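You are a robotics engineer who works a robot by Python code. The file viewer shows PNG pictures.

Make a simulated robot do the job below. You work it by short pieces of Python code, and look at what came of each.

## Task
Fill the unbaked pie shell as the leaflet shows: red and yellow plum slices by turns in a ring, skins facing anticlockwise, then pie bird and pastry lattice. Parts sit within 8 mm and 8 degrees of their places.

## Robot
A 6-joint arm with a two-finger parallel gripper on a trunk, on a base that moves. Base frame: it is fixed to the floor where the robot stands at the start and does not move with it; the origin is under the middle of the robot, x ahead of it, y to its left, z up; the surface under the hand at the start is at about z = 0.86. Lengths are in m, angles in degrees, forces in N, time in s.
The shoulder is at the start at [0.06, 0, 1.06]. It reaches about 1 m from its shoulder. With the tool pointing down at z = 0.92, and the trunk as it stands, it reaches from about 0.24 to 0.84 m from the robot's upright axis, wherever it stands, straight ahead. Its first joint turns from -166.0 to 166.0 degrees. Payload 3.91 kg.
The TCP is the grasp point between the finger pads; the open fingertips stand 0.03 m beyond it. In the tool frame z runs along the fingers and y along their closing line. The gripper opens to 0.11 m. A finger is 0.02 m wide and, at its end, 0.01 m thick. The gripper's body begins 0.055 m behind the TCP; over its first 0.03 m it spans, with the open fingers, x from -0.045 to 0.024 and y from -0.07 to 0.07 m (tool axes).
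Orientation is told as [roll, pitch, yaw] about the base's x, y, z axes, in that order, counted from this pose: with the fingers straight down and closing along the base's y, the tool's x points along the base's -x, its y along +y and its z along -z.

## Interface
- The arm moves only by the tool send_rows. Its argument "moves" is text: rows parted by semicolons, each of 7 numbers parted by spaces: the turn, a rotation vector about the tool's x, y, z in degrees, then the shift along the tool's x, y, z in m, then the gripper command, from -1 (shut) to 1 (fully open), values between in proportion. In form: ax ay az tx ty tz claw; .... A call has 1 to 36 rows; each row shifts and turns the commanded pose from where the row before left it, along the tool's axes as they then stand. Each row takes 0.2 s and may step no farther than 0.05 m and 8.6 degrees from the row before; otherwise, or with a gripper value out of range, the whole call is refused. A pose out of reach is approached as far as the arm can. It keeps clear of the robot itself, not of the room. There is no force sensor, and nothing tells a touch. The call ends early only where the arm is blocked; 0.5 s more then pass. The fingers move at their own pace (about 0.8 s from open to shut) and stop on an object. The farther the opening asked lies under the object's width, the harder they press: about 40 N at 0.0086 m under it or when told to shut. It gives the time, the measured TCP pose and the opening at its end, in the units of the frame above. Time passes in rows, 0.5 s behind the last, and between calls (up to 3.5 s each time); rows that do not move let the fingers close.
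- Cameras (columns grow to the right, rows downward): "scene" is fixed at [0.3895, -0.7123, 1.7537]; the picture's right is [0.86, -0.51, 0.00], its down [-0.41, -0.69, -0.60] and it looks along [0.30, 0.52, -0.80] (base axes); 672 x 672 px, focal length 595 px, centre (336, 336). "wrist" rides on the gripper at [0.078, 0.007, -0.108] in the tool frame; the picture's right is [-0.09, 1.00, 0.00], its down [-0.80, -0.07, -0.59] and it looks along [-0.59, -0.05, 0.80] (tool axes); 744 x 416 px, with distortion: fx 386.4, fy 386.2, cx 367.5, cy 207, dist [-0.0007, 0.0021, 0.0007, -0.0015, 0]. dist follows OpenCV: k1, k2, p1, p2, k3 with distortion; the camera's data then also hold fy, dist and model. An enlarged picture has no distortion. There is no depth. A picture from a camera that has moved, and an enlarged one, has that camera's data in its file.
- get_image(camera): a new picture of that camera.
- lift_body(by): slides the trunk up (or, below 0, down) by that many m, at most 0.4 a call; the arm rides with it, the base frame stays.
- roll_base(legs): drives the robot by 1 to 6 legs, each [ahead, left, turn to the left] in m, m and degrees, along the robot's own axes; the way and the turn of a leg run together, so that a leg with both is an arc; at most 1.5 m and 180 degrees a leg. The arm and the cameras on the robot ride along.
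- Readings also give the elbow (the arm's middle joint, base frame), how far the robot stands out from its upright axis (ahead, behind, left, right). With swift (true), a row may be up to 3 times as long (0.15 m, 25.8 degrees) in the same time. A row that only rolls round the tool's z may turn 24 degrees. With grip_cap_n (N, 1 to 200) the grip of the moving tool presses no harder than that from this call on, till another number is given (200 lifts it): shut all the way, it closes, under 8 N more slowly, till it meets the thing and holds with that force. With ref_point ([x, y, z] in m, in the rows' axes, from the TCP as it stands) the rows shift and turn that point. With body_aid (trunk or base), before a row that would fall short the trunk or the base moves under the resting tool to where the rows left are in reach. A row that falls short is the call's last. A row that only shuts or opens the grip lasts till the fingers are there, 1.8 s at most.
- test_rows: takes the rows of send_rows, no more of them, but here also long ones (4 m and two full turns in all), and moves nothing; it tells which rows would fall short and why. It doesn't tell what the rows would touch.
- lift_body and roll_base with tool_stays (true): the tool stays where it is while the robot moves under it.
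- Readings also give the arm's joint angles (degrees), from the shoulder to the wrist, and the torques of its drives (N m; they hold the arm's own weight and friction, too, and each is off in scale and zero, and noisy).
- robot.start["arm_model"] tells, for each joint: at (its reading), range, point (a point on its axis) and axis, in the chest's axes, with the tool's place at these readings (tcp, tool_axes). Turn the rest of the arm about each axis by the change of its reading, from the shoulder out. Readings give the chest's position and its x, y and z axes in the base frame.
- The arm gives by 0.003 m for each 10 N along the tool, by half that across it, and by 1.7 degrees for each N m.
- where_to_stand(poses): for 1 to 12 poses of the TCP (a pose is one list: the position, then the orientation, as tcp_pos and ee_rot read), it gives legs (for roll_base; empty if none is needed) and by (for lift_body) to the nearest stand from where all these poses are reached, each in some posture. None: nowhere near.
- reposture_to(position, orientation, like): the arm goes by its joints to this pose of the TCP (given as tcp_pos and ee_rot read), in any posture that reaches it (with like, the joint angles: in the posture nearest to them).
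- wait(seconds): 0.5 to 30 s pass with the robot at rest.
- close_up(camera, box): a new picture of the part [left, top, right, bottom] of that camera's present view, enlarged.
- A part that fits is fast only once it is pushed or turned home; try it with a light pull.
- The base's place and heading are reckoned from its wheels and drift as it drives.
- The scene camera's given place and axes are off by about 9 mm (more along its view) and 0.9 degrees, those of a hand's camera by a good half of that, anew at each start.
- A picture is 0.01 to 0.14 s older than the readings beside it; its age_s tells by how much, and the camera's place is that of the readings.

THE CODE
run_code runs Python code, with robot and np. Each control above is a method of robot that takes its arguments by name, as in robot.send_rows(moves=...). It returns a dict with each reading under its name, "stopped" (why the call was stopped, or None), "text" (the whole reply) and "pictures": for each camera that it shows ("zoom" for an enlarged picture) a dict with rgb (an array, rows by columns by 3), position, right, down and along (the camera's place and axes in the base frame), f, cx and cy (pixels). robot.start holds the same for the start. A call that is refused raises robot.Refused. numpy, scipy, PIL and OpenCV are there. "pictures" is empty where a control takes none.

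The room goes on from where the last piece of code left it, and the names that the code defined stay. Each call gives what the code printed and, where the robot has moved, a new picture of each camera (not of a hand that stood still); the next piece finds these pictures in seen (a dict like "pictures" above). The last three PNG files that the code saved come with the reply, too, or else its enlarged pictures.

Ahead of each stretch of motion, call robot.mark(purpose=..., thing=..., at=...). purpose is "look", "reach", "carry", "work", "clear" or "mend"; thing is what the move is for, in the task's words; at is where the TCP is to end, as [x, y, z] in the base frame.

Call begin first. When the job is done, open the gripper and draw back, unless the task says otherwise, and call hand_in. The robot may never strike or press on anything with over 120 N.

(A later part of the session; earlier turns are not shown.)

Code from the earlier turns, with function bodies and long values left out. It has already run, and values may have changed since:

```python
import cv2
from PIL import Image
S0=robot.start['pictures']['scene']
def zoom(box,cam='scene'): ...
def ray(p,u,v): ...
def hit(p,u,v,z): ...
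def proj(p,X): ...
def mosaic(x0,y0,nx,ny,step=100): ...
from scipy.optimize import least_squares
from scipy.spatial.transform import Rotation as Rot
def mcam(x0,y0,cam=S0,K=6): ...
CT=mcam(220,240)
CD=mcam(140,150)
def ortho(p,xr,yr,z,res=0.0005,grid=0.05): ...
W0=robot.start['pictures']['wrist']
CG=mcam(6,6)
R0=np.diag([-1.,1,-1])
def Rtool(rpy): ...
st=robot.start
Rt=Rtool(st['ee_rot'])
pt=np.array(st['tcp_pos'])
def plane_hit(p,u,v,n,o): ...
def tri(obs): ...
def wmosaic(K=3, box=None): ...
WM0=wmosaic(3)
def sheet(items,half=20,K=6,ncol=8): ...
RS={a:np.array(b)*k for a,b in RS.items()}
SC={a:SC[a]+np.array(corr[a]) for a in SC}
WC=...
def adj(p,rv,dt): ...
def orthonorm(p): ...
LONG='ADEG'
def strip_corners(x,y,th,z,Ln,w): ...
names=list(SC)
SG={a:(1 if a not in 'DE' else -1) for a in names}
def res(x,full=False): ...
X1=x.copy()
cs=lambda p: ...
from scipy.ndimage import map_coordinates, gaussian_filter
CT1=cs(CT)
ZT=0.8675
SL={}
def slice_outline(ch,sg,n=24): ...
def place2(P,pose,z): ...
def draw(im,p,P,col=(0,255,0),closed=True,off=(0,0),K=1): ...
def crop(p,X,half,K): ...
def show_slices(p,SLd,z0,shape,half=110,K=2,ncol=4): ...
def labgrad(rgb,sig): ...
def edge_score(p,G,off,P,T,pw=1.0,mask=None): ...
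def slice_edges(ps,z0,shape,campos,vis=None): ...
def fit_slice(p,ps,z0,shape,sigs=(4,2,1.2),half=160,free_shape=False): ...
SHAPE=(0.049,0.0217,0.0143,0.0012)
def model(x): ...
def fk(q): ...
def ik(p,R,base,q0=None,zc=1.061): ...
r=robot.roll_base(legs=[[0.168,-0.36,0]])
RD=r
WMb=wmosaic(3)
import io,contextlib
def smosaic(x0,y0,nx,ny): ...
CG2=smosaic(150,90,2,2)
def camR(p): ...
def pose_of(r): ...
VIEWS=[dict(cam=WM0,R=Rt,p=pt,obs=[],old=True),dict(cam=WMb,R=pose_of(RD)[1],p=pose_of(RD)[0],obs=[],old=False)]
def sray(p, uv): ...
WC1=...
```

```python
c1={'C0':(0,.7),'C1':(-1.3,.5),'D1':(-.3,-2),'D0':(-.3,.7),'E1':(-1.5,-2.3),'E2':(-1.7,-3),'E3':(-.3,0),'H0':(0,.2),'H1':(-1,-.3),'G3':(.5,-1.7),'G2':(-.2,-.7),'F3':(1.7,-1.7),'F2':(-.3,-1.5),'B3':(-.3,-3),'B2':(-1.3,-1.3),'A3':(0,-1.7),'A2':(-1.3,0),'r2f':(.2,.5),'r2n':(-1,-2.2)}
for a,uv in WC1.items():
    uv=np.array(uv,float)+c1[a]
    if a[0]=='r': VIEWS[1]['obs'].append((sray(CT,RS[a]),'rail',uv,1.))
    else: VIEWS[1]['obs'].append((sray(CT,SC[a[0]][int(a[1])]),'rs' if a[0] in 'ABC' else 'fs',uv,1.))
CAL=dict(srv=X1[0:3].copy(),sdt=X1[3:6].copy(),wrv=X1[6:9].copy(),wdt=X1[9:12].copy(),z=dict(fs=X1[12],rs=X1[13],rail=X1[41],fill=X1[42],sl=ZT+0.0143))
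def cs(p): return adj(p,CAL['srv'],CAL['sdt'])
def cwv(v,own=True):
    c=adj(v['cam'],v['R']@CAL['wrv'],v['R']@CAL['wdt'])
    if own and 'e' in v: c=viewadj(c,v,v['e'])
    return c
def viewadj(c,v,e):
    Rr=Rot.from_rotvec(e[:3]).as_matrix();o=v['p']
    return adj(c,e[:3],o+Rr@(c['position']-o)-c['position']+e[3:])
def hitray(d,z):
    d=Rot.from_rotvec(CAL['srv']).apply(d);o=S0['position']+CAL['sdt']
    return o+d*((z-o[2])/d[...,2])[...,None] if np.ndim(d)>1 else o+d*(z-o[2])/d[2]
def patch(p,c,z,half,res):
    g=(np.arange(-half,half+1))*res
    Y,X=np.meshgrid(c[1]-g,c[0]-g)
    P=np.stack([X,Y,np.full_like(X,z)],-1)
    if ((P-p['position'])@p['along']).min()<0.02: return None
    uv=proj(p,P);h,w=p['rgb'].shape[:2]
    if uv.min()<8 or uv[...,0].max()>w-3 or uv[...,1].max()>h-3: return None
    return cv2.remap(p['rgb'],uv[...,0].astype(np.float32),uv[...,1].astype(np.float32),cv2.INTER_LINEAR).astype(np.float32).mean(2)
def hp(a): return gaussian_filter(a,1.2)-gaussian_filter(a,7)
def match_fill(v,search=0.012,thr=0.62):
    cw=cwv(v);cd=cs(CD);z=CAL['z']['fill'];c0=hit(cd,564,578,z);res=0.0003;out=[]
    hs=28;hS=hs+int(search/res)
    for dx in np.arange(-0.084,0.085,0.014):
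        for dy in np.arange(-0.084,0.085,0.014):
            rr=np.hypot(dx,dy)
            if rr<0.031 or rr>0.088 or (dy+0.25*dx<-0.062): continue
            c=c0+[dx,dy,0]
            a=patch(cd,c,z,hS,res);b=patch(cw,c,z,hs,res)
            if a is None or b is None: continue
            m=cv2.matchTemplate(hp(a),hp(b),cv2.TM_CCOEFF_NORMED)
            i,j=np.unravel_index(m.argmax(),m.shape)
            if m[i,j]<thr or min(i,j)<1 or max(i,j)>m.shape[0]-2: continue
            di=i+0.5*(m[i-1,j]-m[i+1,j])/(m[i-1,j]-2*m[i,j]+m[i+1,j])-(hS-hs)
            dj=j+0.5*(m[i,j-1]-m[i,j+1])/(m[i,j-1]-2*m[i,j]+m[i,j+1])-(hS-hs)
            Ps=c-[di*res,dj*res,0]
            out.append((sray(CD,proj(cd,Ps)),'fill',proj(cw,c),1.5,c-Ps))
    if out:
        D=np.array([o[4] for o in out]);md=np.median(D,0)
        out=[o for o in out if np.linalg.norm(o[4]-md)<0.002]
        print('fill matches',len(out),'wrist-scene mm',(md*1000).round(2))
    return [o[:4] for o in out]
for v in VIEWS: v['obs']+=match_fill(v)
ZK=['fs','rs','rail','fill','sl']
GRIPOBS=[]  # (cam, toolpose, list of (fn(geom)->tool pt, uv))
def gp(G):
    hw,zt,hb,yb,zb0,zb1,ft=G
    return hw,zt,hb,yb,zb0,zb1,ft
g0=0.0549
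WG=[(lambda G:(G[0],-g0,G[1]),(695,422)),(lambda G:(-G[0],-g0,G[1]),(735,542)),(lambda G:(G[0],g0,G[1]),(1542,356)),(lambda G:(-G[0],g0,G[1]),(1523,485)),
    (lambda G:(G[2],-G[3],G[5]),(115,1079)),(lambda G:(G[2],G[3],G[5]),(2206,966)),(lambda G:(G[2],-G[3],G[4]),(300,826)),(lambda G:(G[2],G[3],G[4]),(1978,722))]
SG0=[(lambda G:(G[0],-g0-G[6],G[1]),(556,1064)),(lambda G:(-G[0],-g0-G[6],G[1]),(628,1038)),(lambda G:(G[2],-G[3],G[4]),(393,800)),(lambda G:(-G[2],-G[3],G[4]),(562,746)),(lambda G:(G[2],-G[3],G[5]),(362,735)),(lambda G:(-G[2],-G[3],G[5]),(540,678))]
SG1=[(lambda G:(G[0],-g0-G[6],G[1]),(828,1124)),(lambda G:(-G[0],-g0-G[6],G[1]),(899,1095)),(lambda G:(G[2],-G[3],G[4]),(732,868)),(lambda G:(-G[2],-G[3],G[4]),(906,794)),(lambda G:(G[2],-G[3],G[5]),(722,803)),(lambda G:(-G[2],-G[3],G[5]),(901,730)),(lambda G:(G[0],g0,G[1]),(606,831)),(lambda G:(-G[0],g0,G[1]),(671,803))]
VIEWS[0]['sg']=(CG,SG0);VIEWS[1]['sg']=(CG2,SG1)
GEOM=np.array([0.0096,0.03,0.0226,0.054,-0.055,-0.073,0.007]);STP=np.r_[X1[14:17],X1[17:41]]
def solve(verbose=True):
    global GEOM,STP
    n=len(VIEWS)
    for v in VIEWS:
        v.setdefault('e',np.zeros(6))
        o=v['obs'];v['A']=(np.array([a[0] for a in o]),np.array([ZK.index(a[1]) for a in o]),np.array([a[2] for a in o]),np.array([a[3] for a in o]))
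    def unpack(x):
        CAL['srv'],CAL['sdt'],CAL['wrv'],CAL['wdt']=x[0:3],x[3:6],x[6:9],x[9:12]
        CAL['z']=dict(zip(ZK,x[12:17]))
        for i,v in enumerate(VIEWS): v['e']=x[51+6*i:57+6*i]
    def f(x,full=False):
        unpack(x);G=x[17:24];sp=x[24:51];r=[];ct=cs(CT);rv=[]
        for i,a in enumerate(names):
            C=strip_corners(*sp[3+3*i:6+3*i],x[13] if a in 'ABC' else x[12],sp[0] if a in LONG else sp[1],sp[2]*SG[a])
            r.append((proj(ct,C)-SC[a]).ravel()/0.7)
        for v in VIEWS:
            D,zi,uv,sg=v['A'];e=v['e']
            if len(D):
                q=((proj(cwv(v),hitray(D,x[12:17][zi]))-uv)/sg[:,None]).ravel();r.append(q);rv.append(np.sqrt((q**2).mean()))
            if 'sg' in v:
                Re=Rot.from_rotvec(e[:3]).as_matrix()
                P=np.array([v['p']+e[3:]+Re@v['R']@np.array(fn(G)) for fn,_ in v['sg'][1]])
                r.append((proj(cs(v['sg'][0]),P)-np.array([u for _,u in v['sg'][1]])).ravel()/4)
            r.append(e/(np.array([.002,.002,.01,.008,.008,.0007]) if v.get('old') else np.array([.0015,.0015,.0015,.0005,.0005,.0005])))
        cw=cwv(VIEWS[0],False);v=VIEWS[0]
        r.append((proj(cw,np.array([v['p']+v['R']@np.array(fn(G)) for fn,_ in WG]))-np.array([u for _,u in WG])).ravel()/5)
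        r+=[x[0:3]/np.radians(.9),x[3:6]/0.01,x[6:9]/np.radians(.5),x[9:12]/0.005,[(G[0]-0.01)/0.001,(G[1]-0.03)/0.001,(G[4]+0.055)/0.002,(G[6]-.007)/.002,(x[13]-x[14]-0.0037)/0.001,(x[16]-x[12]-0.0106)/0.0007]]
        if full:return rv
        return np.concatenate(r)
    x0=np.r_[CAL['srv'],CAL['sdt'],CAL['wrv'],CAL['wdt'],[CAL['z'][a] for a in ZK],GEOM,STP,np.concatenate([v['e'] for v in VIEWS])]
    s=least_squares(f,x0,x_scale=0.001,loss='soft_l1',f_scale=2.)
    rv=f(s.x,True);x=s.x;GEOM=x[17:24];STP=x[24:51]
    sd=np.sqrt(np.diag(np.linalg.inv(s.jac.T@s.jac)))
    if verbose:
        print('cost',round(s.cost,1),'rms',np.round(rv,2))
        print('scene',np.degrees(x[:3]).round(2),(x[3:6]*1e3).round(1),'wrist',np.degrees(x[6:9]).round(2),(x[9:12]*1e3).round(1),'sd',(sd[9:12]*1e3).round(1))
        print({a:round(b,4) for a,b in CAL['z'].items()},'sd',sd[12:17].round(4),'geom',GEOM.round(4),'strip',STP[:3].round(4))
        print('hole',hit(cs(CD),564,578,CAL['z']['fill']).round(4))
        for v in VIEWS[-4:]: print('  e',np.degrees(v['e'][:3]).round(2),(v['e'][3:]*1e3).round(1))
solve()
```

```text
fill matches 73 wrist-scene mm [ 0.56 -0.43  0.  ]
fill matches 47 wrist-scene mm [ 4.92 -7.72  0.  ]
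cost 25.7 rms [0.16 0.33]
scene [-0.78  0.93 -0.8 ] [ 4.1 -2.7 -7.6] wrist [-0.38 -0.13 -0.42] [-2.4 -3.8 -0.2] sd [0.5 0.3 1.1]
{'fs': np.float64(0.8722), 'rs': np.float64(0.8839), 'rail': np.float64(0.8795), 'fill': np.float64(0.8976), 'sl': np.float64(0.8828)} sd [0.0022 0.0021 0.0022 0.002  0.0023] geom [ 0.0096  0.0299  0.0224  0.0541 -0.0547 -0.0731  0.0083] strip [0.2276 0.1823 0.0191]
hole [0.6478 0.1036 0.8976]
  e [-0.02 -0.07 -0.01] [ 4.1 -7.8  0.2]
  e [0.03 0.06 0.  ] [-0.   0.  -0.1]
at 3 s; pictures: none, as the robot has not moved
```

```python
TH_STRIP=0.0035
# keep things as scene rays so they follow the calibration
def as_rays(cam,ps,z):
    P=place2(np.array([[0.02,0],[-0.02,0]]),ps,z);uv=proj(cam,P)
    return np.array([sray(CT,u) for u in uv])
SLR={a:as_rays(CT1,SL[a],ZT+0.0143) for a in SL}
def from_rays(D,z):
    P=hitray(D,np.full(2,z));c=P.mean(0);e=P[0]-P[1];return np.array([c[0],c[1],np.arctan2(e[1],e[0])])
def slice_pose(a): return from_rays(SLR[a],CAL['z']['sl'])
def ztray(): return CAL['z']['sl']-0.0143
def strip_pose(a):
    i=names.index(a);return STP[3+3*i:6+3*i].copy()
def dish():
    c=hit(cs(CD),564,578,CAL['z']['fill'])
    a=hit(cs(CD),384,268,c[2]+.017)+hit(cs(CD),254,335,c[2]+.017);b=hit(cs(CD),893,768,c[2]+.017)+hit(cs(CD),755,853,c[2]+.017)
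    return c,np.degrees(np.arctan2((a-b)[1],(a-b)[0]))
print(dish())
def Rgrip(psi,lean=0,side=0):
    # lean>0: top of the tool goes towards heading psi (tool -x side); side>0: top goes towards tool +y
    return Rot.from_euler('z',psi,degrees=True).as_matrix()@Rot.from_euler('y',lean,degrees=True).as_matrix()@Rot.from_euler('x',-side,degrees=True).as_matrix()@R0
def claw(w): return float(np.clip(w/0.055-1,-1,1))
CMD=dict(p=np.array(RD['tcp_pos']),R=Rtool([0,0.05,0.38]),c=1.0)
def plan(wps,vmax=0.046,wmax=8.0,acc=0.014,v0=0.004,v1=0.003):
    """wps: dicts p, R(optional key), c(optional), r (corner radius), v (speed cap on the leg before it)."""
    P=[CMD['p']]+[np.array(w['p'],float) for w in wps];n=len(P)
    pts=[P[0]];key=[0];caps=[vmax]
    def line(b,cap):
        a=pts[-1];m=max(1,int(np.linalg.norm(b-a)/0.001))
        for t in np.linspace(0,1,m+1)[1:]: pts.append(a+(b-a)*t);caps.append(cap)
    for i in range(1,n):
        w=wps[i-1];cap=w.get('v',vmax);rad=w.get('r',0) if i<n-1 else 0
        if rad>0:
            d0=P[i]-P[i-1];d1=P[i+1]-P[i];l0=np.linalg.norm(d0);l1=np.linalg.norm(d1)
            ra=min(rad,np.linalg.norm(P[i]-pts[-1]));rb=min(w.get('r2',rad),l1*(0.5 if i<n-2 and wps[i].get('r',0)>0 else 1))
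            a=P[i]-d0/l0*ra;b=P[i]+d1/l1*rb;line(a,cap);m=max(4,int((ra+rb)/0.001))
            for j,t in enumerate(np.linspace(0,1,m+1)[1:]):
                pts.append((1-t)**2*a+2*t*(1-t)*P[i]+t*t*b);caps.append(vmax)
                if j==int(m*w.get('kt',0.5))-(1 if w.get('kt',0.5)>0 else 0): key.append(len(pts)-1)
        else: line(P[i],cap);key.append(len(pts)-1)
    pts=np.array(pts);ds=np.linalg.norm(np.diff(pts,axis=0),axis=1)+1e-7;s=np.r_[0,np.cumsum(ds)];caps=np.array(caps)
    def eul(R): return Rot.from_matrix(R@R0.T).as_euler('ZYX',degrees=True)
    ks=[0];E=[eul(CMD['R'])];kc=[0];C=[CMD['c']]
    for i,w in enumerate(wps):
        if 'R' in w:
            e=eul(w['R']);e[0]=(e[0]-25+180)%360-180+25
            ks.append(s[key[i+1]]);E.append(e)
        if 'c' in w: kc.append(s[key[i+1]]);C.append(w['c'])
    E[0][0]=(E[0][0]-25+180)%360-180+25;E=np.array(E)
    def ease(t): # trapezoid rate
        a=0.2;return np.where(t<a,t*t/(2*a),np.where(t>1-a,1-a-(1-t)**2/(2*a),t-a/2))/(1-a)
    def Eat(x):
        x=np.atleast_1d(x);out=np.tile(E[-1],(len(x),1))
        for j in range(len(ks)-1):
            m=(x>=ks[j])&(x<=ks[j+1]);t=(x[m]-ks[j])/(ks[j+1]-ks[j]+1e-12);out[m]=E[j]+ease(t)[:,None]*(E[j+1]-E[j])
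        return out
    Rs=Rot.from_euler('ZYX',Eat(s),degrees=True);da=np.degrees((Rs[1:]*Rs[:-1].inv()).magnitude())
    v=np.minimum(caps,np.r_[1,wmax*ds/(da+1e-9)]);v[0]=min(v[0],v0);v[-1]=min(v[-1],v1)
    T=np.diff(pts,axis=0)/ds[:,None];kap=np.r_[0,np.linalg.norm(np.diff(T,axis=0),axis=1)/((ds[1:]+ds[:-1])/2),0]
    v=np.minimum(v,np.maximum(np.sqrt(1.3*acc/(kap+1e-9)),0.008))
    for i in range(1,len(v)): v[i]=min(v[i],np.sqrt(v[i-1]**2+2*acc*ds[i-1]))
    for i in range(len(v)-2,-1,-1): v[i]=min(v[i],np.sqrt(v[i+1]**2+2*acc*0.7*ds[i]))
    t=np.r_[0,np.cumsum(ds/((v[1:]+v[:-1])/2))];N=int(np.ceil(t[-1]));sx=np.interp(np.arange(1,N+1)*t[-1]/N,t,s)
    out=[]
    for x in sx:
        out.append((np.array([np.interp(x,s,pts[:,j]) for j in range(3)]),Rot.from_euler('ZYX',Eat(x)[0],degrees=True).as_matrix()@R0,float(np.interp(x,kc,C))))
    return out
def rows_of(seq):
    p,R=CMD['p'],CMD['R'];rows=[]
    for q,Q,c in seq:
        rv=np.degrees(Rot.from_matrix(R.T@Q).as_rotvec());t=R.T@(q-p)
        rows.append(' '.join([f'{a:.4f}' for a in rv]+[f'{a:.6f}' for a in t]+[f'{c:.4f}']));p,R=q,Q
    return rows
LOG=[]
def send(seq,**kw):
    global LAST
    for i in range(0,len(seq),36):
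        part=seq[i:i+36];r=robot.send_rows(moves='; '.join(rows_of(part)),**kw)
        CMD['p'],CMD['R'],CMD['c']=part[-1];LAST=r
        p,R=pose_of(r);dp=p-CMD['p'];dr=np.degrees(Rot.from_matrix(R@CMD['R'].T).as_rotvec())
        LOG.append((CMD['p'].copy(),CMD['R'].copy(),r))
        print(f"rows {len(part)} t={r['t']} tcp={p} err mm={(dp*1e3).round(1)} deg={dr.round(2)} w={r['gripper_width']} q={r['joint angles']} trunk={r['trunk travel left (down, up)']}",r['stopped'] or '')
        if r['stopped']: print(r['text']);raise RuntimeError('stopped')
    return r
def hold(c,n=1): return [(CMD['p'].copy(),CMD['R'].copy(),c)]*n
def test(seq):
    return robot.test_rows(moves='; '.join(rows_of(seq[:36])))['text']
def finger_rects(c,psi,w,z,t=0.0095):
    out=[]
    for sgn in (1,-1):
        out.append(place2(np.array([[-.01,sgn*w/2],[.01,sgn*w/2],[.01,sgn*(w/2+t)],[-.01,sgn*(w/2+t)]]),[c[0],c[1],np.radians(psi)],z))
    return out
zz=CAL['z']['rail'];xr=(0.5,1.05);yr=(-0.56,-0.08);res_=0.00035
im=ortho(cs(CT),xr,yr,zz,res=res_,grid=0);im=(255*(im/255.)**0.7).astype(np.uint8)
def odraw(im,P,col):
    uv=np.c_[(yr[1]-P[:,1])/res_,(xr[1]-P[:,0])/res_];cv2.polylines(im,[np.round(uv*16).astype(np.int32)],True,col,1,cv2.LINE_AA,4)
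for a in SL:
    ps=slice_pose(a);print(a,ps[:2].round(4),np.degrees(ps[2]).round(1))
    odraw(im,place2(slice_outline(0.049,0.0217),ps,0),(0,255,255))
    c=place2(np.array([[0.004,0]]),ps,0)[0]
    for F in finger_rects(c,np.degrees(ps[2]),0.030,0): odraw(im,F,(0,255,0))
Image.fromarray(im).save('foot.png')
```

```text
(array([0.64782837, 0.10362443, 0.89764655]), np.float64(97.6943038950105))
R1 [ 0.5681 -0.3235] -152.9
R2 [ 0.5653 -0.3872] 50.2
R3 [ 0.5973 -0.4604] -138.7
R4 [ 0.7765 -0.155 ] -16.1
R5 [ 0.8038 -0.3442] -25.0
R6 [ 0.9403 -0.3313] -68.4
Y1 [ 0.877  -0.1437] 14.8
Y2 [ 0.8679 -0.2968] -87.0
Y3 [ 0.7825 -0.2814] -92.3
Y4 [ 0.9844 -0.5017] -94.5
Y5 [ 0.9029 -0.4944] 129.2
Y6 [ 0.8414 -0.5127] -23.1
at 3 s; pictures: foot.png
```

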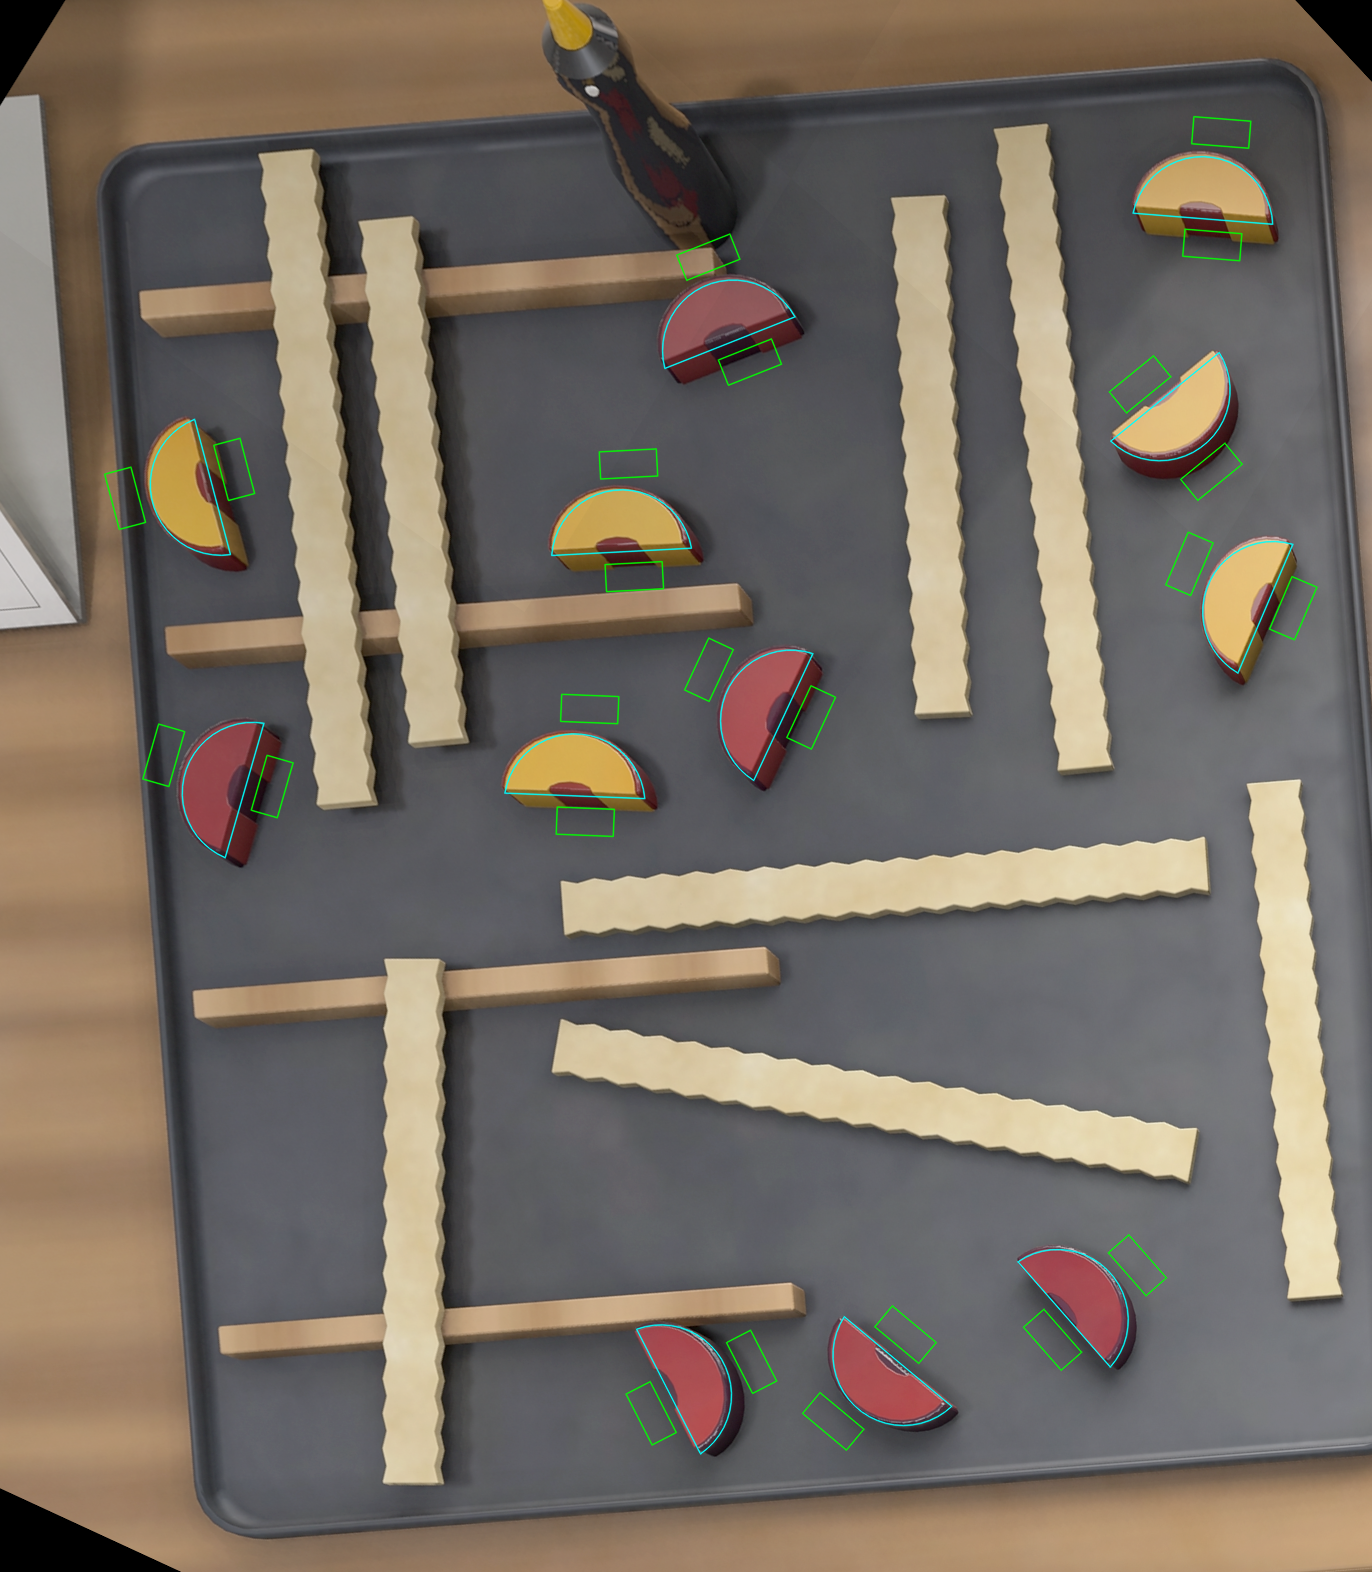

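```python
def gpose(ps,psi,du=0.003,h=0.002,lean=0,side=0,z0=None,dv=0):
    """TCP pose whose fingertip centre is h above z0 at offset du along the slice."""
    R=Rgrip(psi,lean,side);tip=place2(np.array([[du,dv]]),ps,(ztray() if z0 is None else z0)+h)[0]
    return tip-R[:,2]*0.03,R
UP=np.array([0,0,1.])
ps=slice_pose('R2');pg,Rg=gpose(ps,np.degrees(ps[2]))
ph=pg+UP*0.03
seq=plan([dict(p=ph+UP*0.06,R=Rg,c=claw(0.036),r=0.09,r2=0.05,kt=0.7),dict(p=ph)])
print(len(seq),test(seq));print(np.array([s[0] for s in seq]).round(3))
robot.mark(purpose='reach',thing='red plum slice',at=pg.tolist())
r=send(seq)
```

```text
12 every row is in reach
[[ 0.634 -0.134  1.124]
 [ 0.628 -0.155  1.113]
 [ 0.62  -0.186  1.097]
 [ 0.611 -0.219  1.079]
 [ 0.602 -0.252  1.061]
 [ 0.594 -0.285  1.044]
 [ 0.585 -0.318  1.026]
 [ 0.577 -0.35   1.004]
 [ 0.57  -0.373  0.978]
 [ 0.568 -0.383  0.955]
 [ 0.567 -0.385  0.938]
 [ 0.567 -0.385  0.93 ]]
rows 12 t=5.6 tcp=[ 0.5676 -0.3854  0.9294] err mm=[ 0.4 -0.5 -1.1] deg=[0.05 0.22 0.34] w=0.036 q=[-5.8, 29.3, 0.0, 116.0, 0.1, 34.8, -44.3] trunk=[-0.475, 0.065]
at 6 s; pictures: scene, wrist
```

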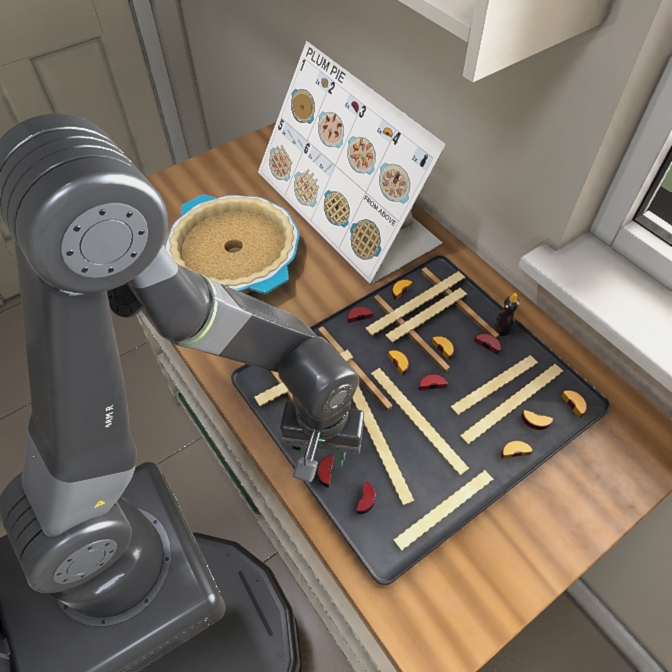

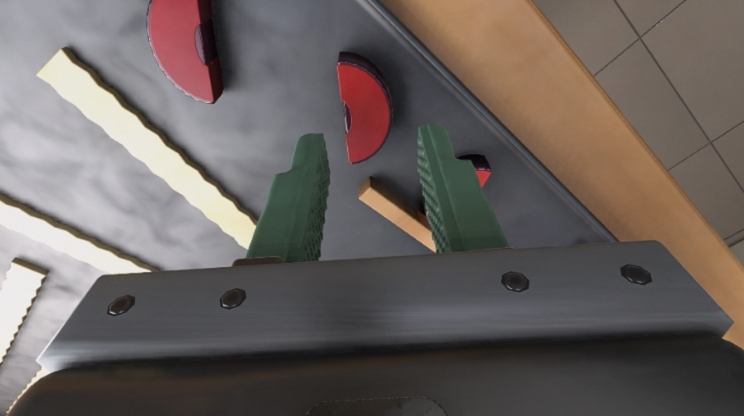

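```python
def wview(K=3,rows=(0,290)):
    g=robot.get_image(camera='wrist');base=g['pictures']['wrist']
    c={a:base[a] for a in ('position','right','down','along')}
    c['f']=base['f']*K; c['cx']=(base['cx']+.5)*K-.5; c['cy']=(base['cy']+.5)*K-.5
    Km=np.array([[base['f'],0,base['cx']],[0,base['fy'],base['cy']],[0,0,1]]);Kn=np.array([[c['f'],0,c['cx']],[0,c['f'],c['cy']],[0,0,1]])
    m1,m2=cv2.initUndistortRectifyMap(Km,base['dist'],None,Kn,(744*K,rows[1]*K),cv2.CV_32FC1)
    out=cv2.remap(base['rgb'],m1,m2,cv2.INTER_CUBIC,borderMode=cv2.BORDER_REPLICATE)
    for a,a1 in ((0,260),(260,490),(490,744)):
        for b,b1 in ((0,145),(145,rows[1])):
            l=min(max(a-10,0),744-280);t=max(b-5,0)
            z=zoom([l,t,l+280,t+156],'wrist')
            U,V=np.meshgrid(np.arange(a*K,a1*K),np.arange(b*K,b1*K))
            u=((U-c['cx'])/c['f']*z['f']+z['cx']).astype(np.float32);v=((V-c['cy'])/c['f']*z['f']+z['cy']).astype(np.float32)
            t_=cv2.remap(z['rgb'],u,v,cv2.INTER_CUBIC,borderMode=cv2.BORDER_REPLICATE)
            ref=out[b*K:b1*K,a*K:a1*K]
            for ch in range(3):
                qs=np.linspace(1,99,25);xs=np.percentile(t_[...,ch],qs)+np.arange(25)*1e-3;ys=np.percentile(ref[...,ch],qs)
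                gain=np.median(ys/np.maximum(xs,1))
                t_[...,ch]=np.clip(t_[...,ch]*gain,0,255)
            out[b*K:b1*K,a*K:a1*K]=t_
    c['rgb']=out
    p,R=pose_of(LAST)
    return dict(cam=c,R=R,p=p,obs=[],old=False,cmd=(CMD['p'].copy(),CMD['R'].copy()))
def see_slice(v,a,add=True,sigs=(6,3,1.5)):
    cw=cwv(v);ps0=slice_pose(a)
    ps,_,sc=fit_slice(cw,ps0,ztray(),SHAPE,sigs=sigs,half=330)
    print(a,'wrist-scene mm',((ps-ps0)[:2]*1e3).round(2),'deg',np.degrees(ps[2]-ps0[2]).round(2),'score',round(sc))
    if add:
        uv=proj(cw,place2(np.array([[0.02,0],[-0.02,0]]),ps,CAL['z']['sl']))
        v['obs']+=[(SLR[a][i],'sl',uv[i],1.2) for i in range(2)]
    return ps
V=wview();print(V['R'].T@(V['cam']['position']-V['p']),(V['R'].T@camR(V['cam'])).T.round(4).tolist())
print(CMD['R'].T@(V['cam']['position']-CMD['p']),(CMD['R'].T@camR(V['cam'])).T.round(4).tolist())
f={a:see_slice(V,a) for a in ('R2',)}
cw=cwv(V);im=cw['rgb'].copy()
o=slice_outline(*SHAPE[:2])
for a in ('R1','R2','R3'):
    ps=f.get(a,slice_pose(a));draw(im,cw,place2(o,ps,CAL['z']['sl']));draw(im,cw,place2(o,ps,ztray()),(0,160,255))
def pred_pts():
    P={}
    for a in names:
        for j in range(4): P[f'{a}{j}']=(sray(CT,SC[a][j]),'rs' if a in 'ABC' else 'fs')
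    for a in RS: P[a]=(sray(CT,RS[a]),'rail')
    return P
PP=pred_pts();it=[]
for a,(d,zk) in PP.items():
    X=hitray(d,CAL['z'][zk]);uv=proj(cw,X)
    if 10<uv[0]<2220 and 10<uv[1]<860 and (X-cw['position'])@cw['along']>0: it.append((cw['rgb'],uv,a));print(a,uv.round(1))
Image.fromarray(im[:,:1700]).save('v.png');Image.fromarray(sheet(it,half=16,K=6,ncol=6)).save('wc.png')
```

```text
[ 0.07691392  0.00698589 -0.1087422 ] [[-0.0912, 0.9958, 0.0014], [-0.801, -0.0725, -0.5944], [-0.5917, -0.0553, 0.8043]]
[ 0.07693301  0.00553254 -0.10780709] [[-0.0853, 0.9964, -0.0019], [-0.8024, -0.0698, -0.5927], [-0.5906, -0.049, 0.8055]]
R2 wrist-scene mm [ 2.14 -0.09] deg -0.02 score 157
C2 [1808.8  797.4]
C3 [1855.7  845.9]
D2 [204.1 183.7]
D3 [128.7 261.6]
G2 [ 52.3 810.3]
G3 [154.4 851.4]
at 6 s; pictures: v.png, wc.png
```

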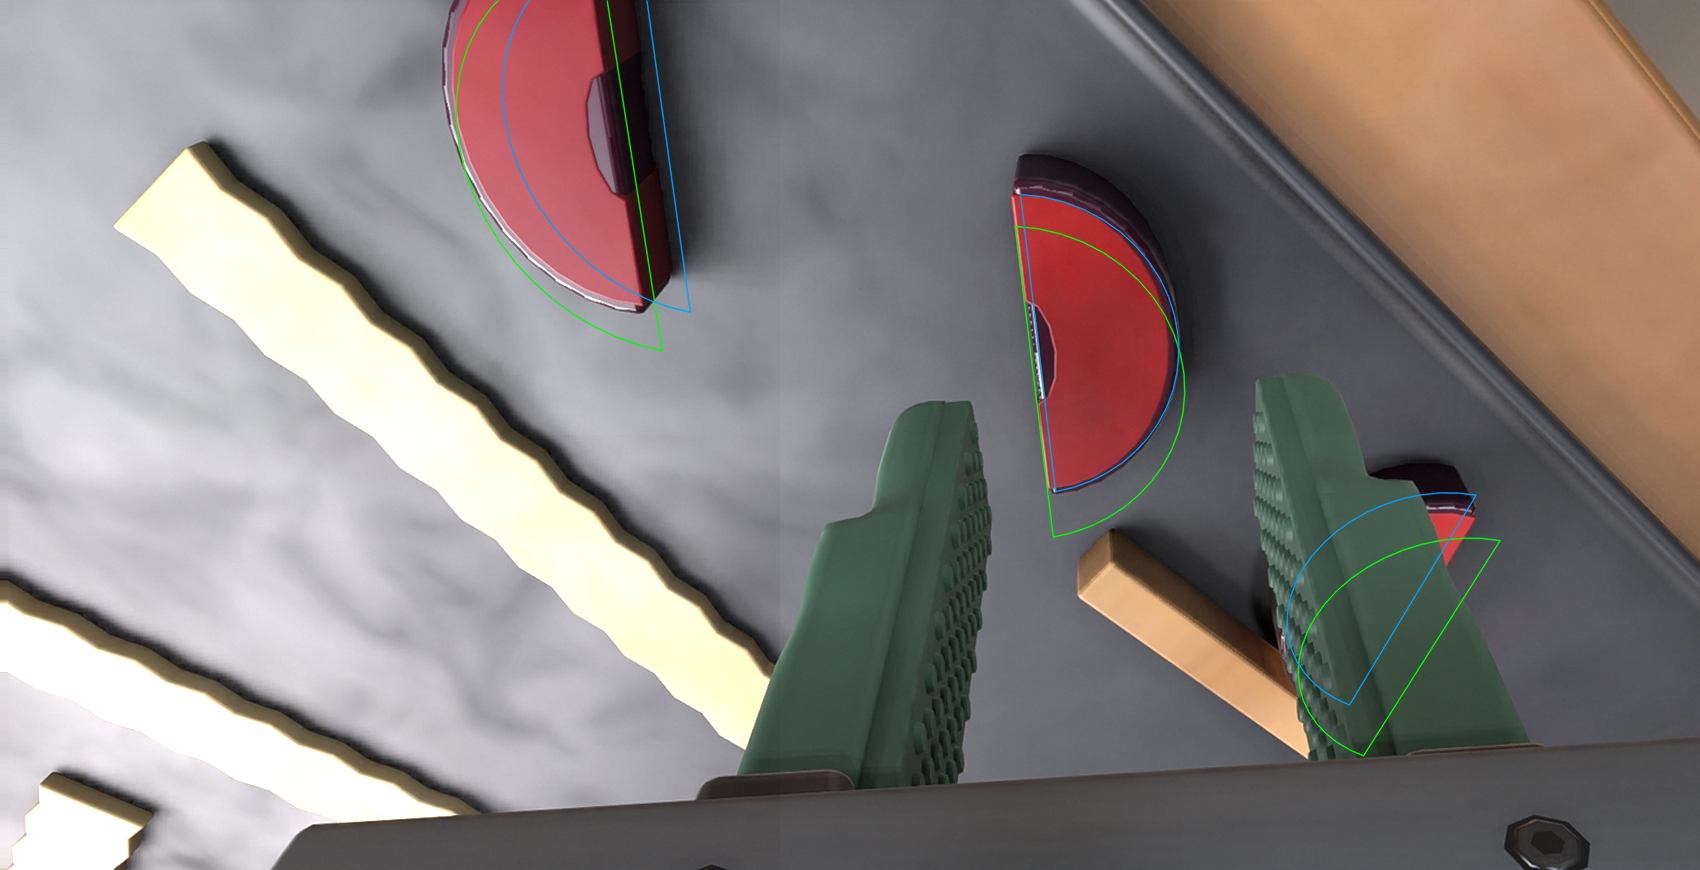

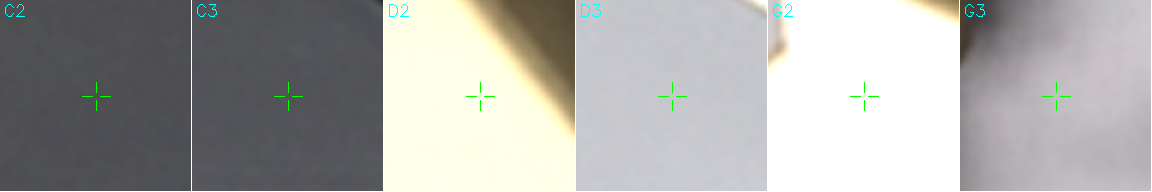

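```python
V['obs']=[]
man={'D2':(189,147),'D3':(114,226),'G2':(41.5,786),'G3':(142,824)}
for a,uv in man.items(): V['obs'].append((PP[a][0],PP[a][1],np.array(uv,float),1.5))
VIEWS.append(V);solve()
f={a:see_slice(V,a) for a in ('R2',)}
for a in ('R4','Y1','Y6'): see_slice(VIEWS[1],a,sigs=(2,1.2))
solve()
def overlay(V,sl,f={},strips=True):
    cw=cwv(V);im=cw['rgb'].copy();o=slice_outline(*SHAPE[:2])
    for a in sl:
        ps=f.get(a,slice_pose(a));draw(im,cw,place2(o,ps,CAL['z']['sl']));draw(im,cw,place2(o,ps,ztray()),(0,160,255))
    for a,(d,zk) in PP.items():
        X=hitray(d,CAL['z'][zk]);uv=proj(cw,X)
        if (X-cw['position'])@cw['along']>0.02 and abs(uv).max()<3000: cv2.circle(im,tuple(np.round(uv).astype(int)),3,(255,0,255),-1)
    return im
Image.fromarray(overlay(V,['R1','R2','R3'])[:,:1700]).save('v.png')
```

```text
cost 30.7 rms [0.15 0.33 0.76]
scene [-0.81  0.93 -0.88] [ -0.1 -10.5   0.8] wrist [-0.36 -0.16 -0.38] [-1.6 -3.7 -0.9] sd [0.4 0.3 1. ]
{'fs': np.float64(0.8678), 'rs': np.float64(0.8797), 'rail': np.float64(0.8752), 'fill': np.float64(0.8937), 'sl': np.float64(0.8784)} sd [0.0013 0.0012 0.0012 0.0012 0.0015] geom [ 0.0097  0.03    0.0227  0.0546 -0.0549 -0.0735  0.0097] strip [0.2309 0.1849 0.0194]
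hole [0.6486 0.1065 0.8937]
  e [-0.01 -0.06 -0.04] [ 2.3 -3.1  0. ]
  e [ 0.03  0.09 -0.03] [-0.  -0.2 -0.2]
  e [ 0.   -0.01  0.04] [0.  0.2 0.1]
R2 wrist-scene mm [ 0.46 -0.16] deg 0.09 score 294
R4 wrist-scene mm [-0.17 -0.13] deg 0.46 score 216
Y1 wrist-scene mm [-0.32 -0.08] deg 0.23 score 462
Y6 wrist-scene mm [ 0.06 -0.13] deg 0.05 score 489
cost 34.0 rms [0.16 0.34 0.82]
scene [-0.79  0.92 -0.83] [  0.5 -11.3   0.7] wrist [-0.37 -0.17 -0.44] [-1.5 -3.8 -1.1] sd [0.4 0.3 1. ]
{'fs': np.float64(0.8676), 'rs': np.float64(0.8795), 'rail': np.float64(0.875), 'fill': np.float64(0.8935), 'sl': np.float64(0.8782)} sd [0.0012 0.0012 0.0012 0.0011 0.0012] geom [ 0.0097  0.03    0.0227  0.0548 -0.0549 -0.0736  0.0099] strip [0.231  0.185  0.0194]
hole [0.6486 0.1067 0.8935]
  e [-0.01 -0.04 -0.06] [ 2.1 -2.9 -0. ]
  e [ 0.03  0.08 -0.04] [ 0.1 -0.1 -0.3]
  e [-0.01 -0.01  0.07] [-0.1  0.2  0.3]
at 6 s; pictures: v.png
```

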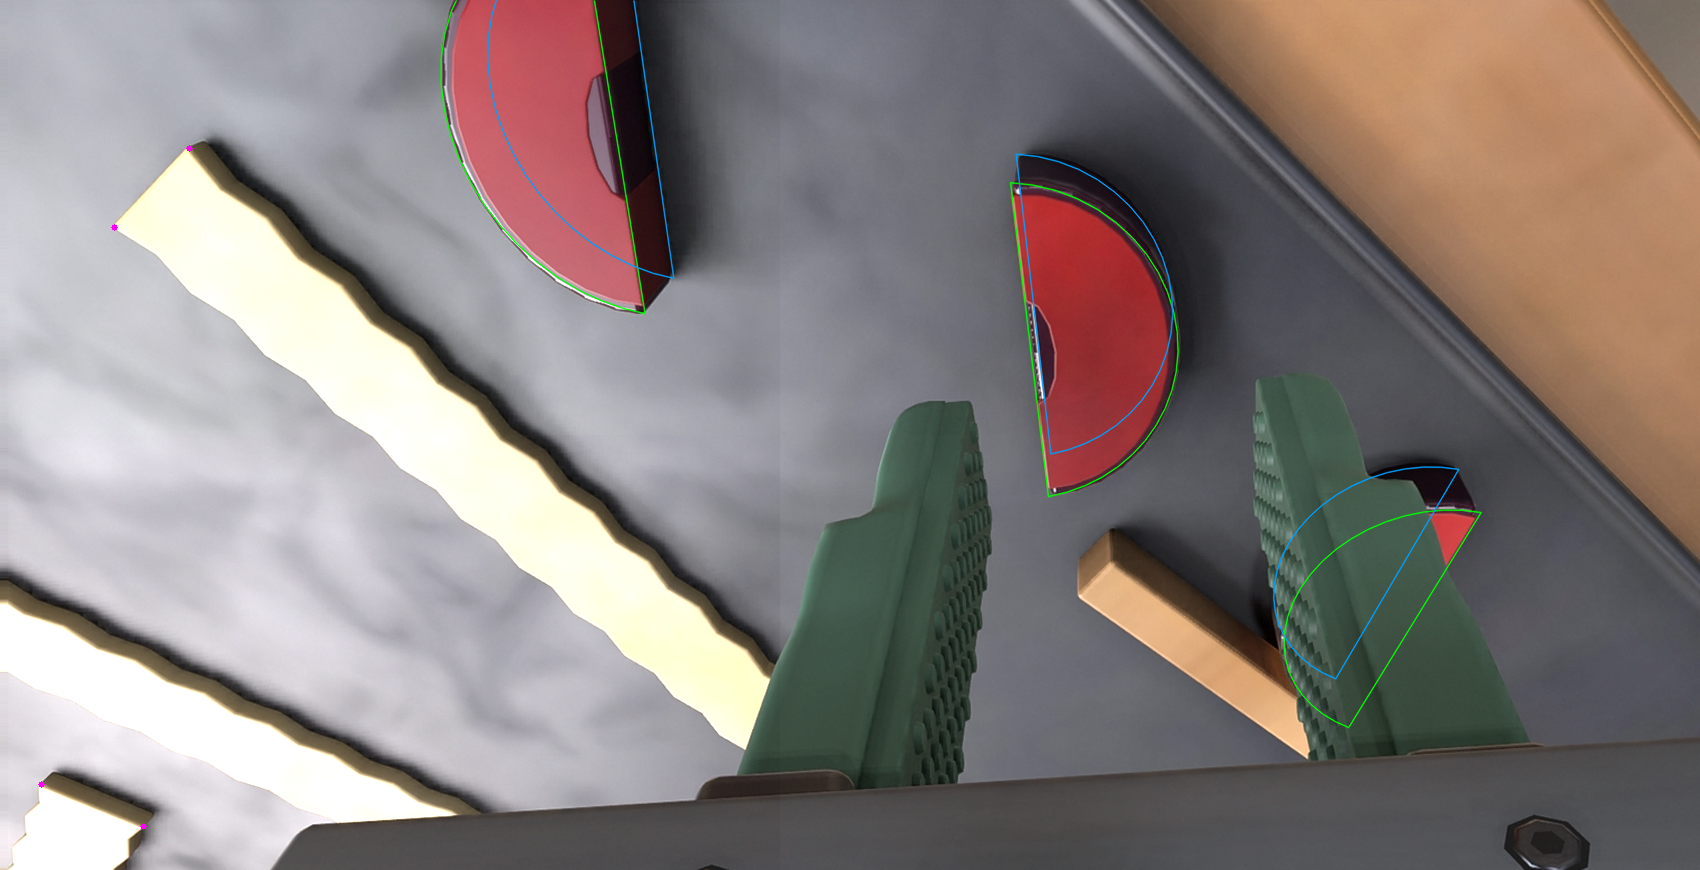

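```python
SHAPE=(0.0496,0.022,0.0144,0.0012)
def ztray(): return CAL['z']['sl']-0.0144
MS_=[]
for v in VIEWS: MS_.append((v['R'].T@(v['cam']['position']-v['p']),v['R'].T@camR(orthonorm(v['cam']))))
MP=np.mean([m[0] for m in MS_],0);MR=Rot.from_matrix([m[1] for m in MS_]).mean().as_matrix()
def toolpose(v,own=True):
    R=camR(orthonorm(v['cam']))@MR.T;p=v['cam']['position']-R@MP
    if own and 'e' in v:
        Re=Rot.from_rotvec(v['e'][:3]).as_matrix();p=v['p']+Re@(p-v['p'])+v['e'][3:];R=Re@R
    return p,R
def sync(v):
    p,R=toolpose(v);print('sync mm',((p-CMD['p'])*1e3).round(1),'deg',np.degrees(Rot.from_matrix(R@CMD['R'].T).as_rotvec()).round(2));CMD['p'],CMD['R']=p,R
RR=0.0702;VV=0.0005
def slot(deg):
    c,phi=dish();th=np.radians(phi+deg)
    q=place2(np.array([[RR,VV]]),[c[0],c[1],th],0)[0];return np.array([q[0],q[1],th])
def wrap(a): return (a+180)%360-180
def T_of(ps,z): 
    T=np.eye(4);T[:3,:3]=Rot.from_euler('z',ps[2]).as_matrix();T[:3,3]=[ps[0],ps[1],z];return T
def TT(p,R):
    T=np.eye(4);T[:3,:3]=R;T[:3,3]=p;return T
def place_pose(G,ps,z):  # G: tool in the part's frame
    T=T_of(ps,z)@G;return T[:3,3],T[:3,:3]
def carry_plan(pp,Rp,hover,ztop,lift=0.03):
    p0=CMD['p'];ph=pp+UP*hover
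    a=np.r_[p0[:2],ztop];b=np.r_[ph[:2],max(ztop,ph[2]+0.012)]
    return plan([dict(p=p0+UP*lift*0.8,R=CMD['R'],v=0.03),dict(p=a,r=ztop-p0[2]-lift*0.8,r2=0.09),dict(p=b,R=Rp,r=0.08,r2=b[2]-ph[2],kt=0.6),dict(p=ph)])
sync(V)
ps=slice_pose('R2');pg,Rg=gpose(ps,np.degrees(ps[2]),du=0.003,h=0.0025)
G=np.linalg.inv(T_of(ps,ztray()))@TT(pg,Rg)
seq=plan([dict(p=pg+UP*0.016,R=Rg,r=0.005),dict(p=pg,v=0.012)])
seq+=[(pg,Rg,-1.)]
r=send(seq,grip_cap_n=12)
pp,Rp=place_pose(G,slot(0),CAL['z']['fill'])
seq=carry_plan(pp,Rp,0.022,0.995)
print(len(seq),test(seq));print(np.array([s[0] for s in seq]).round(3))
assert 0.017<r['gripper_width']<0.025
robot.mark(purpose='carry',thing='red plum slice',at=pp.tolist())
r=send(seq)
```

```text
sync mm [ 0.6 -0.7 -0.8] deg [0.03 0.23 0.3 ]
rows 4 t=8.7 tcp=[ 0.5658 -0.3898  0.897 ] err mm=[-0.7 -1.   0.7] deg=[ 0.15 -0.13 -0.23] w=0.0212 q=[-5.2, 34.4, 0.0, 117.3, 0.0, 28.0, -44.3] trunk=[-0.475, 0.065] 
20 every row is in reach
[[ 0.567 -0.389  0.907]
 [ 0.567 -0.389  0.92 ]
 [ 0.567 -0.388  0.933]
 [ 0.568 -0.381  0.959]
 [ 0.57  -0.359  0.981]
 [ 0.575 -0.322  0.994]
 [ 0.581 -0.278  0.995]
 [ 0.586 -0.234  0.995]
 [ 0.592 -0.19   0.995]
 [ 0.597 -0.145  0.995]
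 [ 0.603 -0.101  0.995]
 [ 0.608 -0.057  0.995]
 [ 0.614 -0.013  0.995]
 [ 0.62   0.032  0.995]
 [ 0.625  0.076  0.995]
 [ 0.631  0.119  0.994]
 [ 0.635  0.153  0.987]
 [ 0.637  0.173  0.971]
 [ 0.638  0.179  0.955]
 [ 0.638  0.179  0.948]]
rows 20 t=13.7 tcp=[0.6408 0.1773 0.9495] err mm=[ 2.5 -1.9  1.5] deg=[ 0.04 -0.3  -0.47] w=0.0212 q=[-57.8, 59.1, 0.0, 50.4, -0.3, 70.1, -38.9] trunk=[-0.475, 0.065]
at 14 s; pictures: scene, wrist
```

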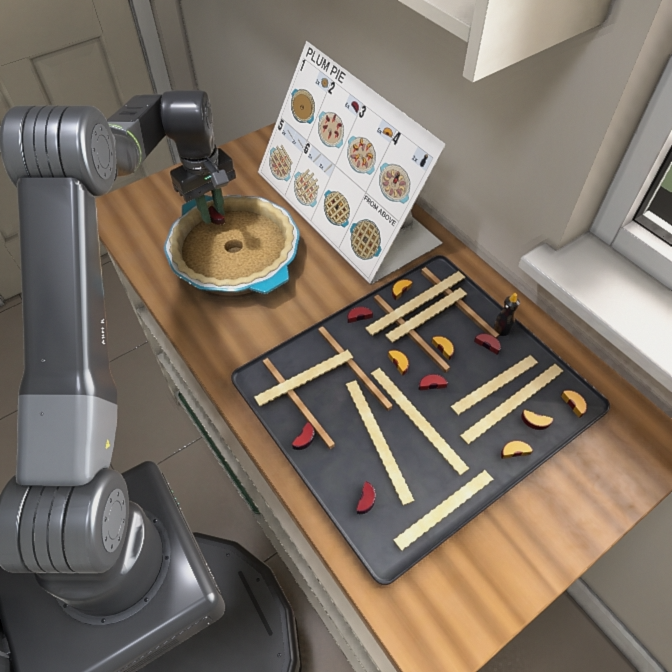

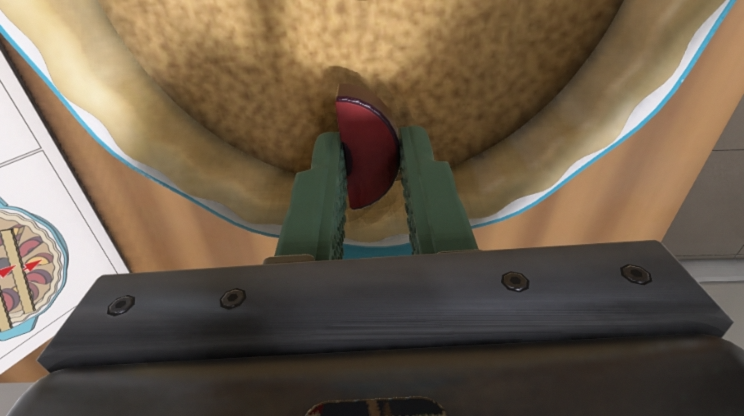

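```python
Dm=TT(*toolpose(VIEWS[2]))@np.linalg.inv(TT(*VIEWS[2]['cmd']))
def relabel(D):
    T=D@TT(CMD['p'],CMD['R']);CMD['p'],CMD['R']=T[:3,3],T[:3,:3]
    for i,(p,R,r_) in enumerate(LOG):
        T=D@TT(p,R);LOG[i]=(T[:3,3],T[:3,:3],r_)
l0=LOG[0];relabel(np.linalg.inv(Dm));LOG[0]=l0
V=wview();V['obs']+=match_fill(V);VIEWS.append(V);solve()
def perr(v):
    p,R=toolpose(v,False);print('cam-derived - cmd mm',((p-CMD['p'])*1e3).round(1),'deg',np.degrees(Rot.from_matrix(R@CMD['R'].T).as_rotvec()).round(2),' reading - cam',((v['p']-p)*1e3).round(1))
perr(V)
for p,R,r_ in LOG:
    a,b=pose_of(r_);print(((a-p)*1e3).round(1),np.degrees(Rot.from_matrix(b@R.T).as_rotvec()).round(2))
def held_slice(v,G,show=True):
    T=TT(*toolpose(v))@np.linalg.inv(G);ps0=np.array([T[0,3],T[1,3],np.arctan2(T[1,0],T[0,0])]);z=T[2,3]
    cw=cwv(v);ps,_,sc=fit_slice(cw,ps0,z,SHAPE,sigs=(5,3,1.5),half=330)
    d=Rot.from_euler('z',-ps0[2]).apply(np.r_[(ps-ps0)[:2],0])
    print('held slice vs expected (u,v) mm',(d[:2]*1e3).round(1),'deg',np.degrees(ps[2]-ps0[2]).round(1),'score',round(sc))
    im=cw['rgb'].copy();o=slice_outline(*SHAPE[:2]);draw(im,cw,place2(o,ps,z+SHAPE[2]));draw(im,cw,place2(o,ps,z),(0,160,255))
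    return np.linalg.inv(T_of(ps,z))@TT(*toolpose(v)),im
G2,im=held_slice(V,G)
Image.fromarray(im[100:800,700:1600]).save('v.png')
```

```text
fill matches 25 wrist-scene mm [0.5  0.12 0.  ]
cost 35.2 rms [0.16 0.33 0.83 0.18]
scene [-0.79  0.92 -0.86] [  0.1 -11.4   1.1] wrist [-0.37 -0.18 -0.39] [-1.5 -3.7 -1.1] sd [0.3 0.2 1. ]
{'fs': np.float64(0.8673), 'rs': np.float64(0.8792), 'rail': np.float64(0.8747), 'fill': np.float64(0.8932), 'sl': np.float64(0.878)} sd [0.0011 0.0011 0.0011 0.0011 0.0011] geom [ 0.0097  0.03    0.0227  0.0548 -0.0549 -0.0736  0.0099] strip [0.2311 0.1852 0.0194]
hole [0.6489 0.107  0.8932]
  e [-0.02 -0.04 -0.04] [ 2.3 -2.5 -0.1]
  e [ 0.03  0.07 -0.03] [ 0.2 -0.  -0.3]
  e [-0.   -0.01  0.08] [-0.1  0.1  0.1]
  e [ 0.    0.   -0.03] [-0.1 -0.   0.2]
cam-derived - cmd mm [ 1.1 -2.9  0.6] deg [ 0.01  0.08 -0.02]  reading - cam [-0.9  0.7  0.2]
[ 0.4 -0.5 -1.1] [0.05 0.22 0.34]
[-0.3 -1.6 -0.1] [0.18 0.1  0.07]
[ 0.2 -2.2  0.8] [ 0.07 -0.07 -0.17]
held slice vs expected (u,v) mm [-0.5  0. ] deg 0.1 score 159
at 14 s; pictures: v.png
```

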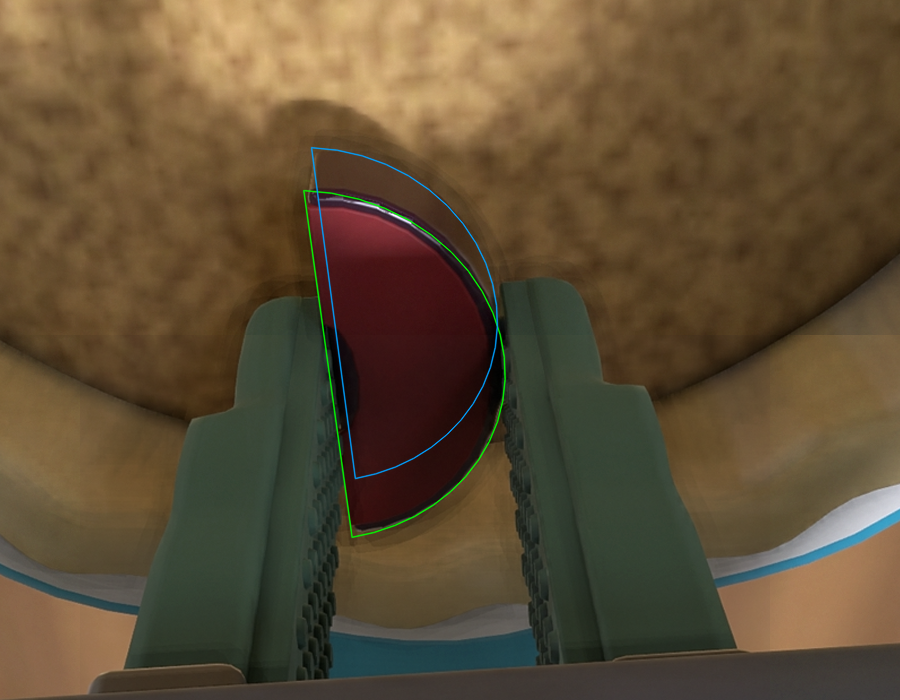

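```python
RR=0.071
def cur_err(v):
    p,R=toolpose(v);p2=v['p']+v['e'][3:] if 'e' in v else v['p']
    return 0.6*p+0.4*p2-CMD['p']
def descend(p,R,slow=0.012,vs=0.008):
    return plan([dict(p=p+UP*min(slow,0.55*(CMD['p'][2]-p[2])),R=R,r=0.004),dict(p=p,v=vs)])
def reach_plan(ph,Rg,copen,ztop,lift=0.025,rin=0.07):
    p0=CMD['p'];a=np.r_[p0[:2],max(ztop,p0[2]+lift+0.012)];b=np.r_[ph[:2],max(ztop-0.02,ph[2]+0.03)]
    return plan([dict(p=p0+UP*lift,R=CMD['R'],c=CMD['c'],v=0.022),dict(p=a,r=a[2]-p0[2]-lift,r2=0.08),dict(p=b,R=Rg,c=copen,r=rin,r2=b[2]-ph[2],kt=0.6),dict(p=ph)])
def virt(seq):
    class _V:
        def __enter__(s): s.old=dict(CMD);CMD['p'],CMD['R'],CMD['c']=seq[-1]
        def __exit__(s,*a): CMD.update(s.old)
    return _V()
E0=np.array([0.3,-1.6,0])*1e-3
def set_down(G,ps,z,err,wopen,dz=0.0002):
    pp,Rp=place_pose(G,ps,z+dz);pp=pp-err
    seq=descend(pp,Rp);seq+=[(pp,Rp,-1.),(pp,Rp,claw(wopen))]
    return send(seq)
PLACED={}
r=set_down(G2,slot(0),CAL['z']['fill'],cur_err(V),0.029);PLACED['R2']=0
ps=slice_pose('R3');pg,Rg=gpose(ps,np.degrees(ps[2])+180,du=0.003,h=0.0025)
seq=reach_plan(pg+UP*0.028-E0,Rg,claw(0.034),0.99)
print(len(seq),test(seq))
robot.mark(purpose='reach',thing='red plum slice',at=pg.tolist())
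r=send(seq)
V=wview();perr(V);f={'R3':see_slice(V,'R3')}
Image.fromarray(overlay(V,['R1','R3'],f)[::2,::2]).save('v.png')
```

```text
rows 5 t=15.2 tcp=[0.6387 0.1832 0.9253] err mm=[ 0.9 -0.3  0.3] deg=[-0.23 -0.29  0.15] w=0.0289 q=[-58.2, 61.3, 0.0, 50.2, -0.2, 68.4, -39.0] trunk=[-0.475, 0.065] 
21 every row is in reach
rows 21 t=20.4 tcp=[ 0.5966 -0.4674  0.9251] err mm=[ 2.2 -1.5  1. ] deg=[-0.22 -0.06  0.11] w=0.0332 q=[7.2, 33.2, 0.0, 109.5, -0.3, 37.1, -48.0] trunk=[-0.475, 0.065] 
cam-derived - cmd mm [-0.2 -0.9  0.2] deg [-0.11 -0.02  0.33]  reading - cam [ 2.4 -0.5  0.8]
R3 wrist-scene mm [-1.09 -0.78] deg 0.04 score 293
at 20 s; pictures: scene, wrist, v.png
```

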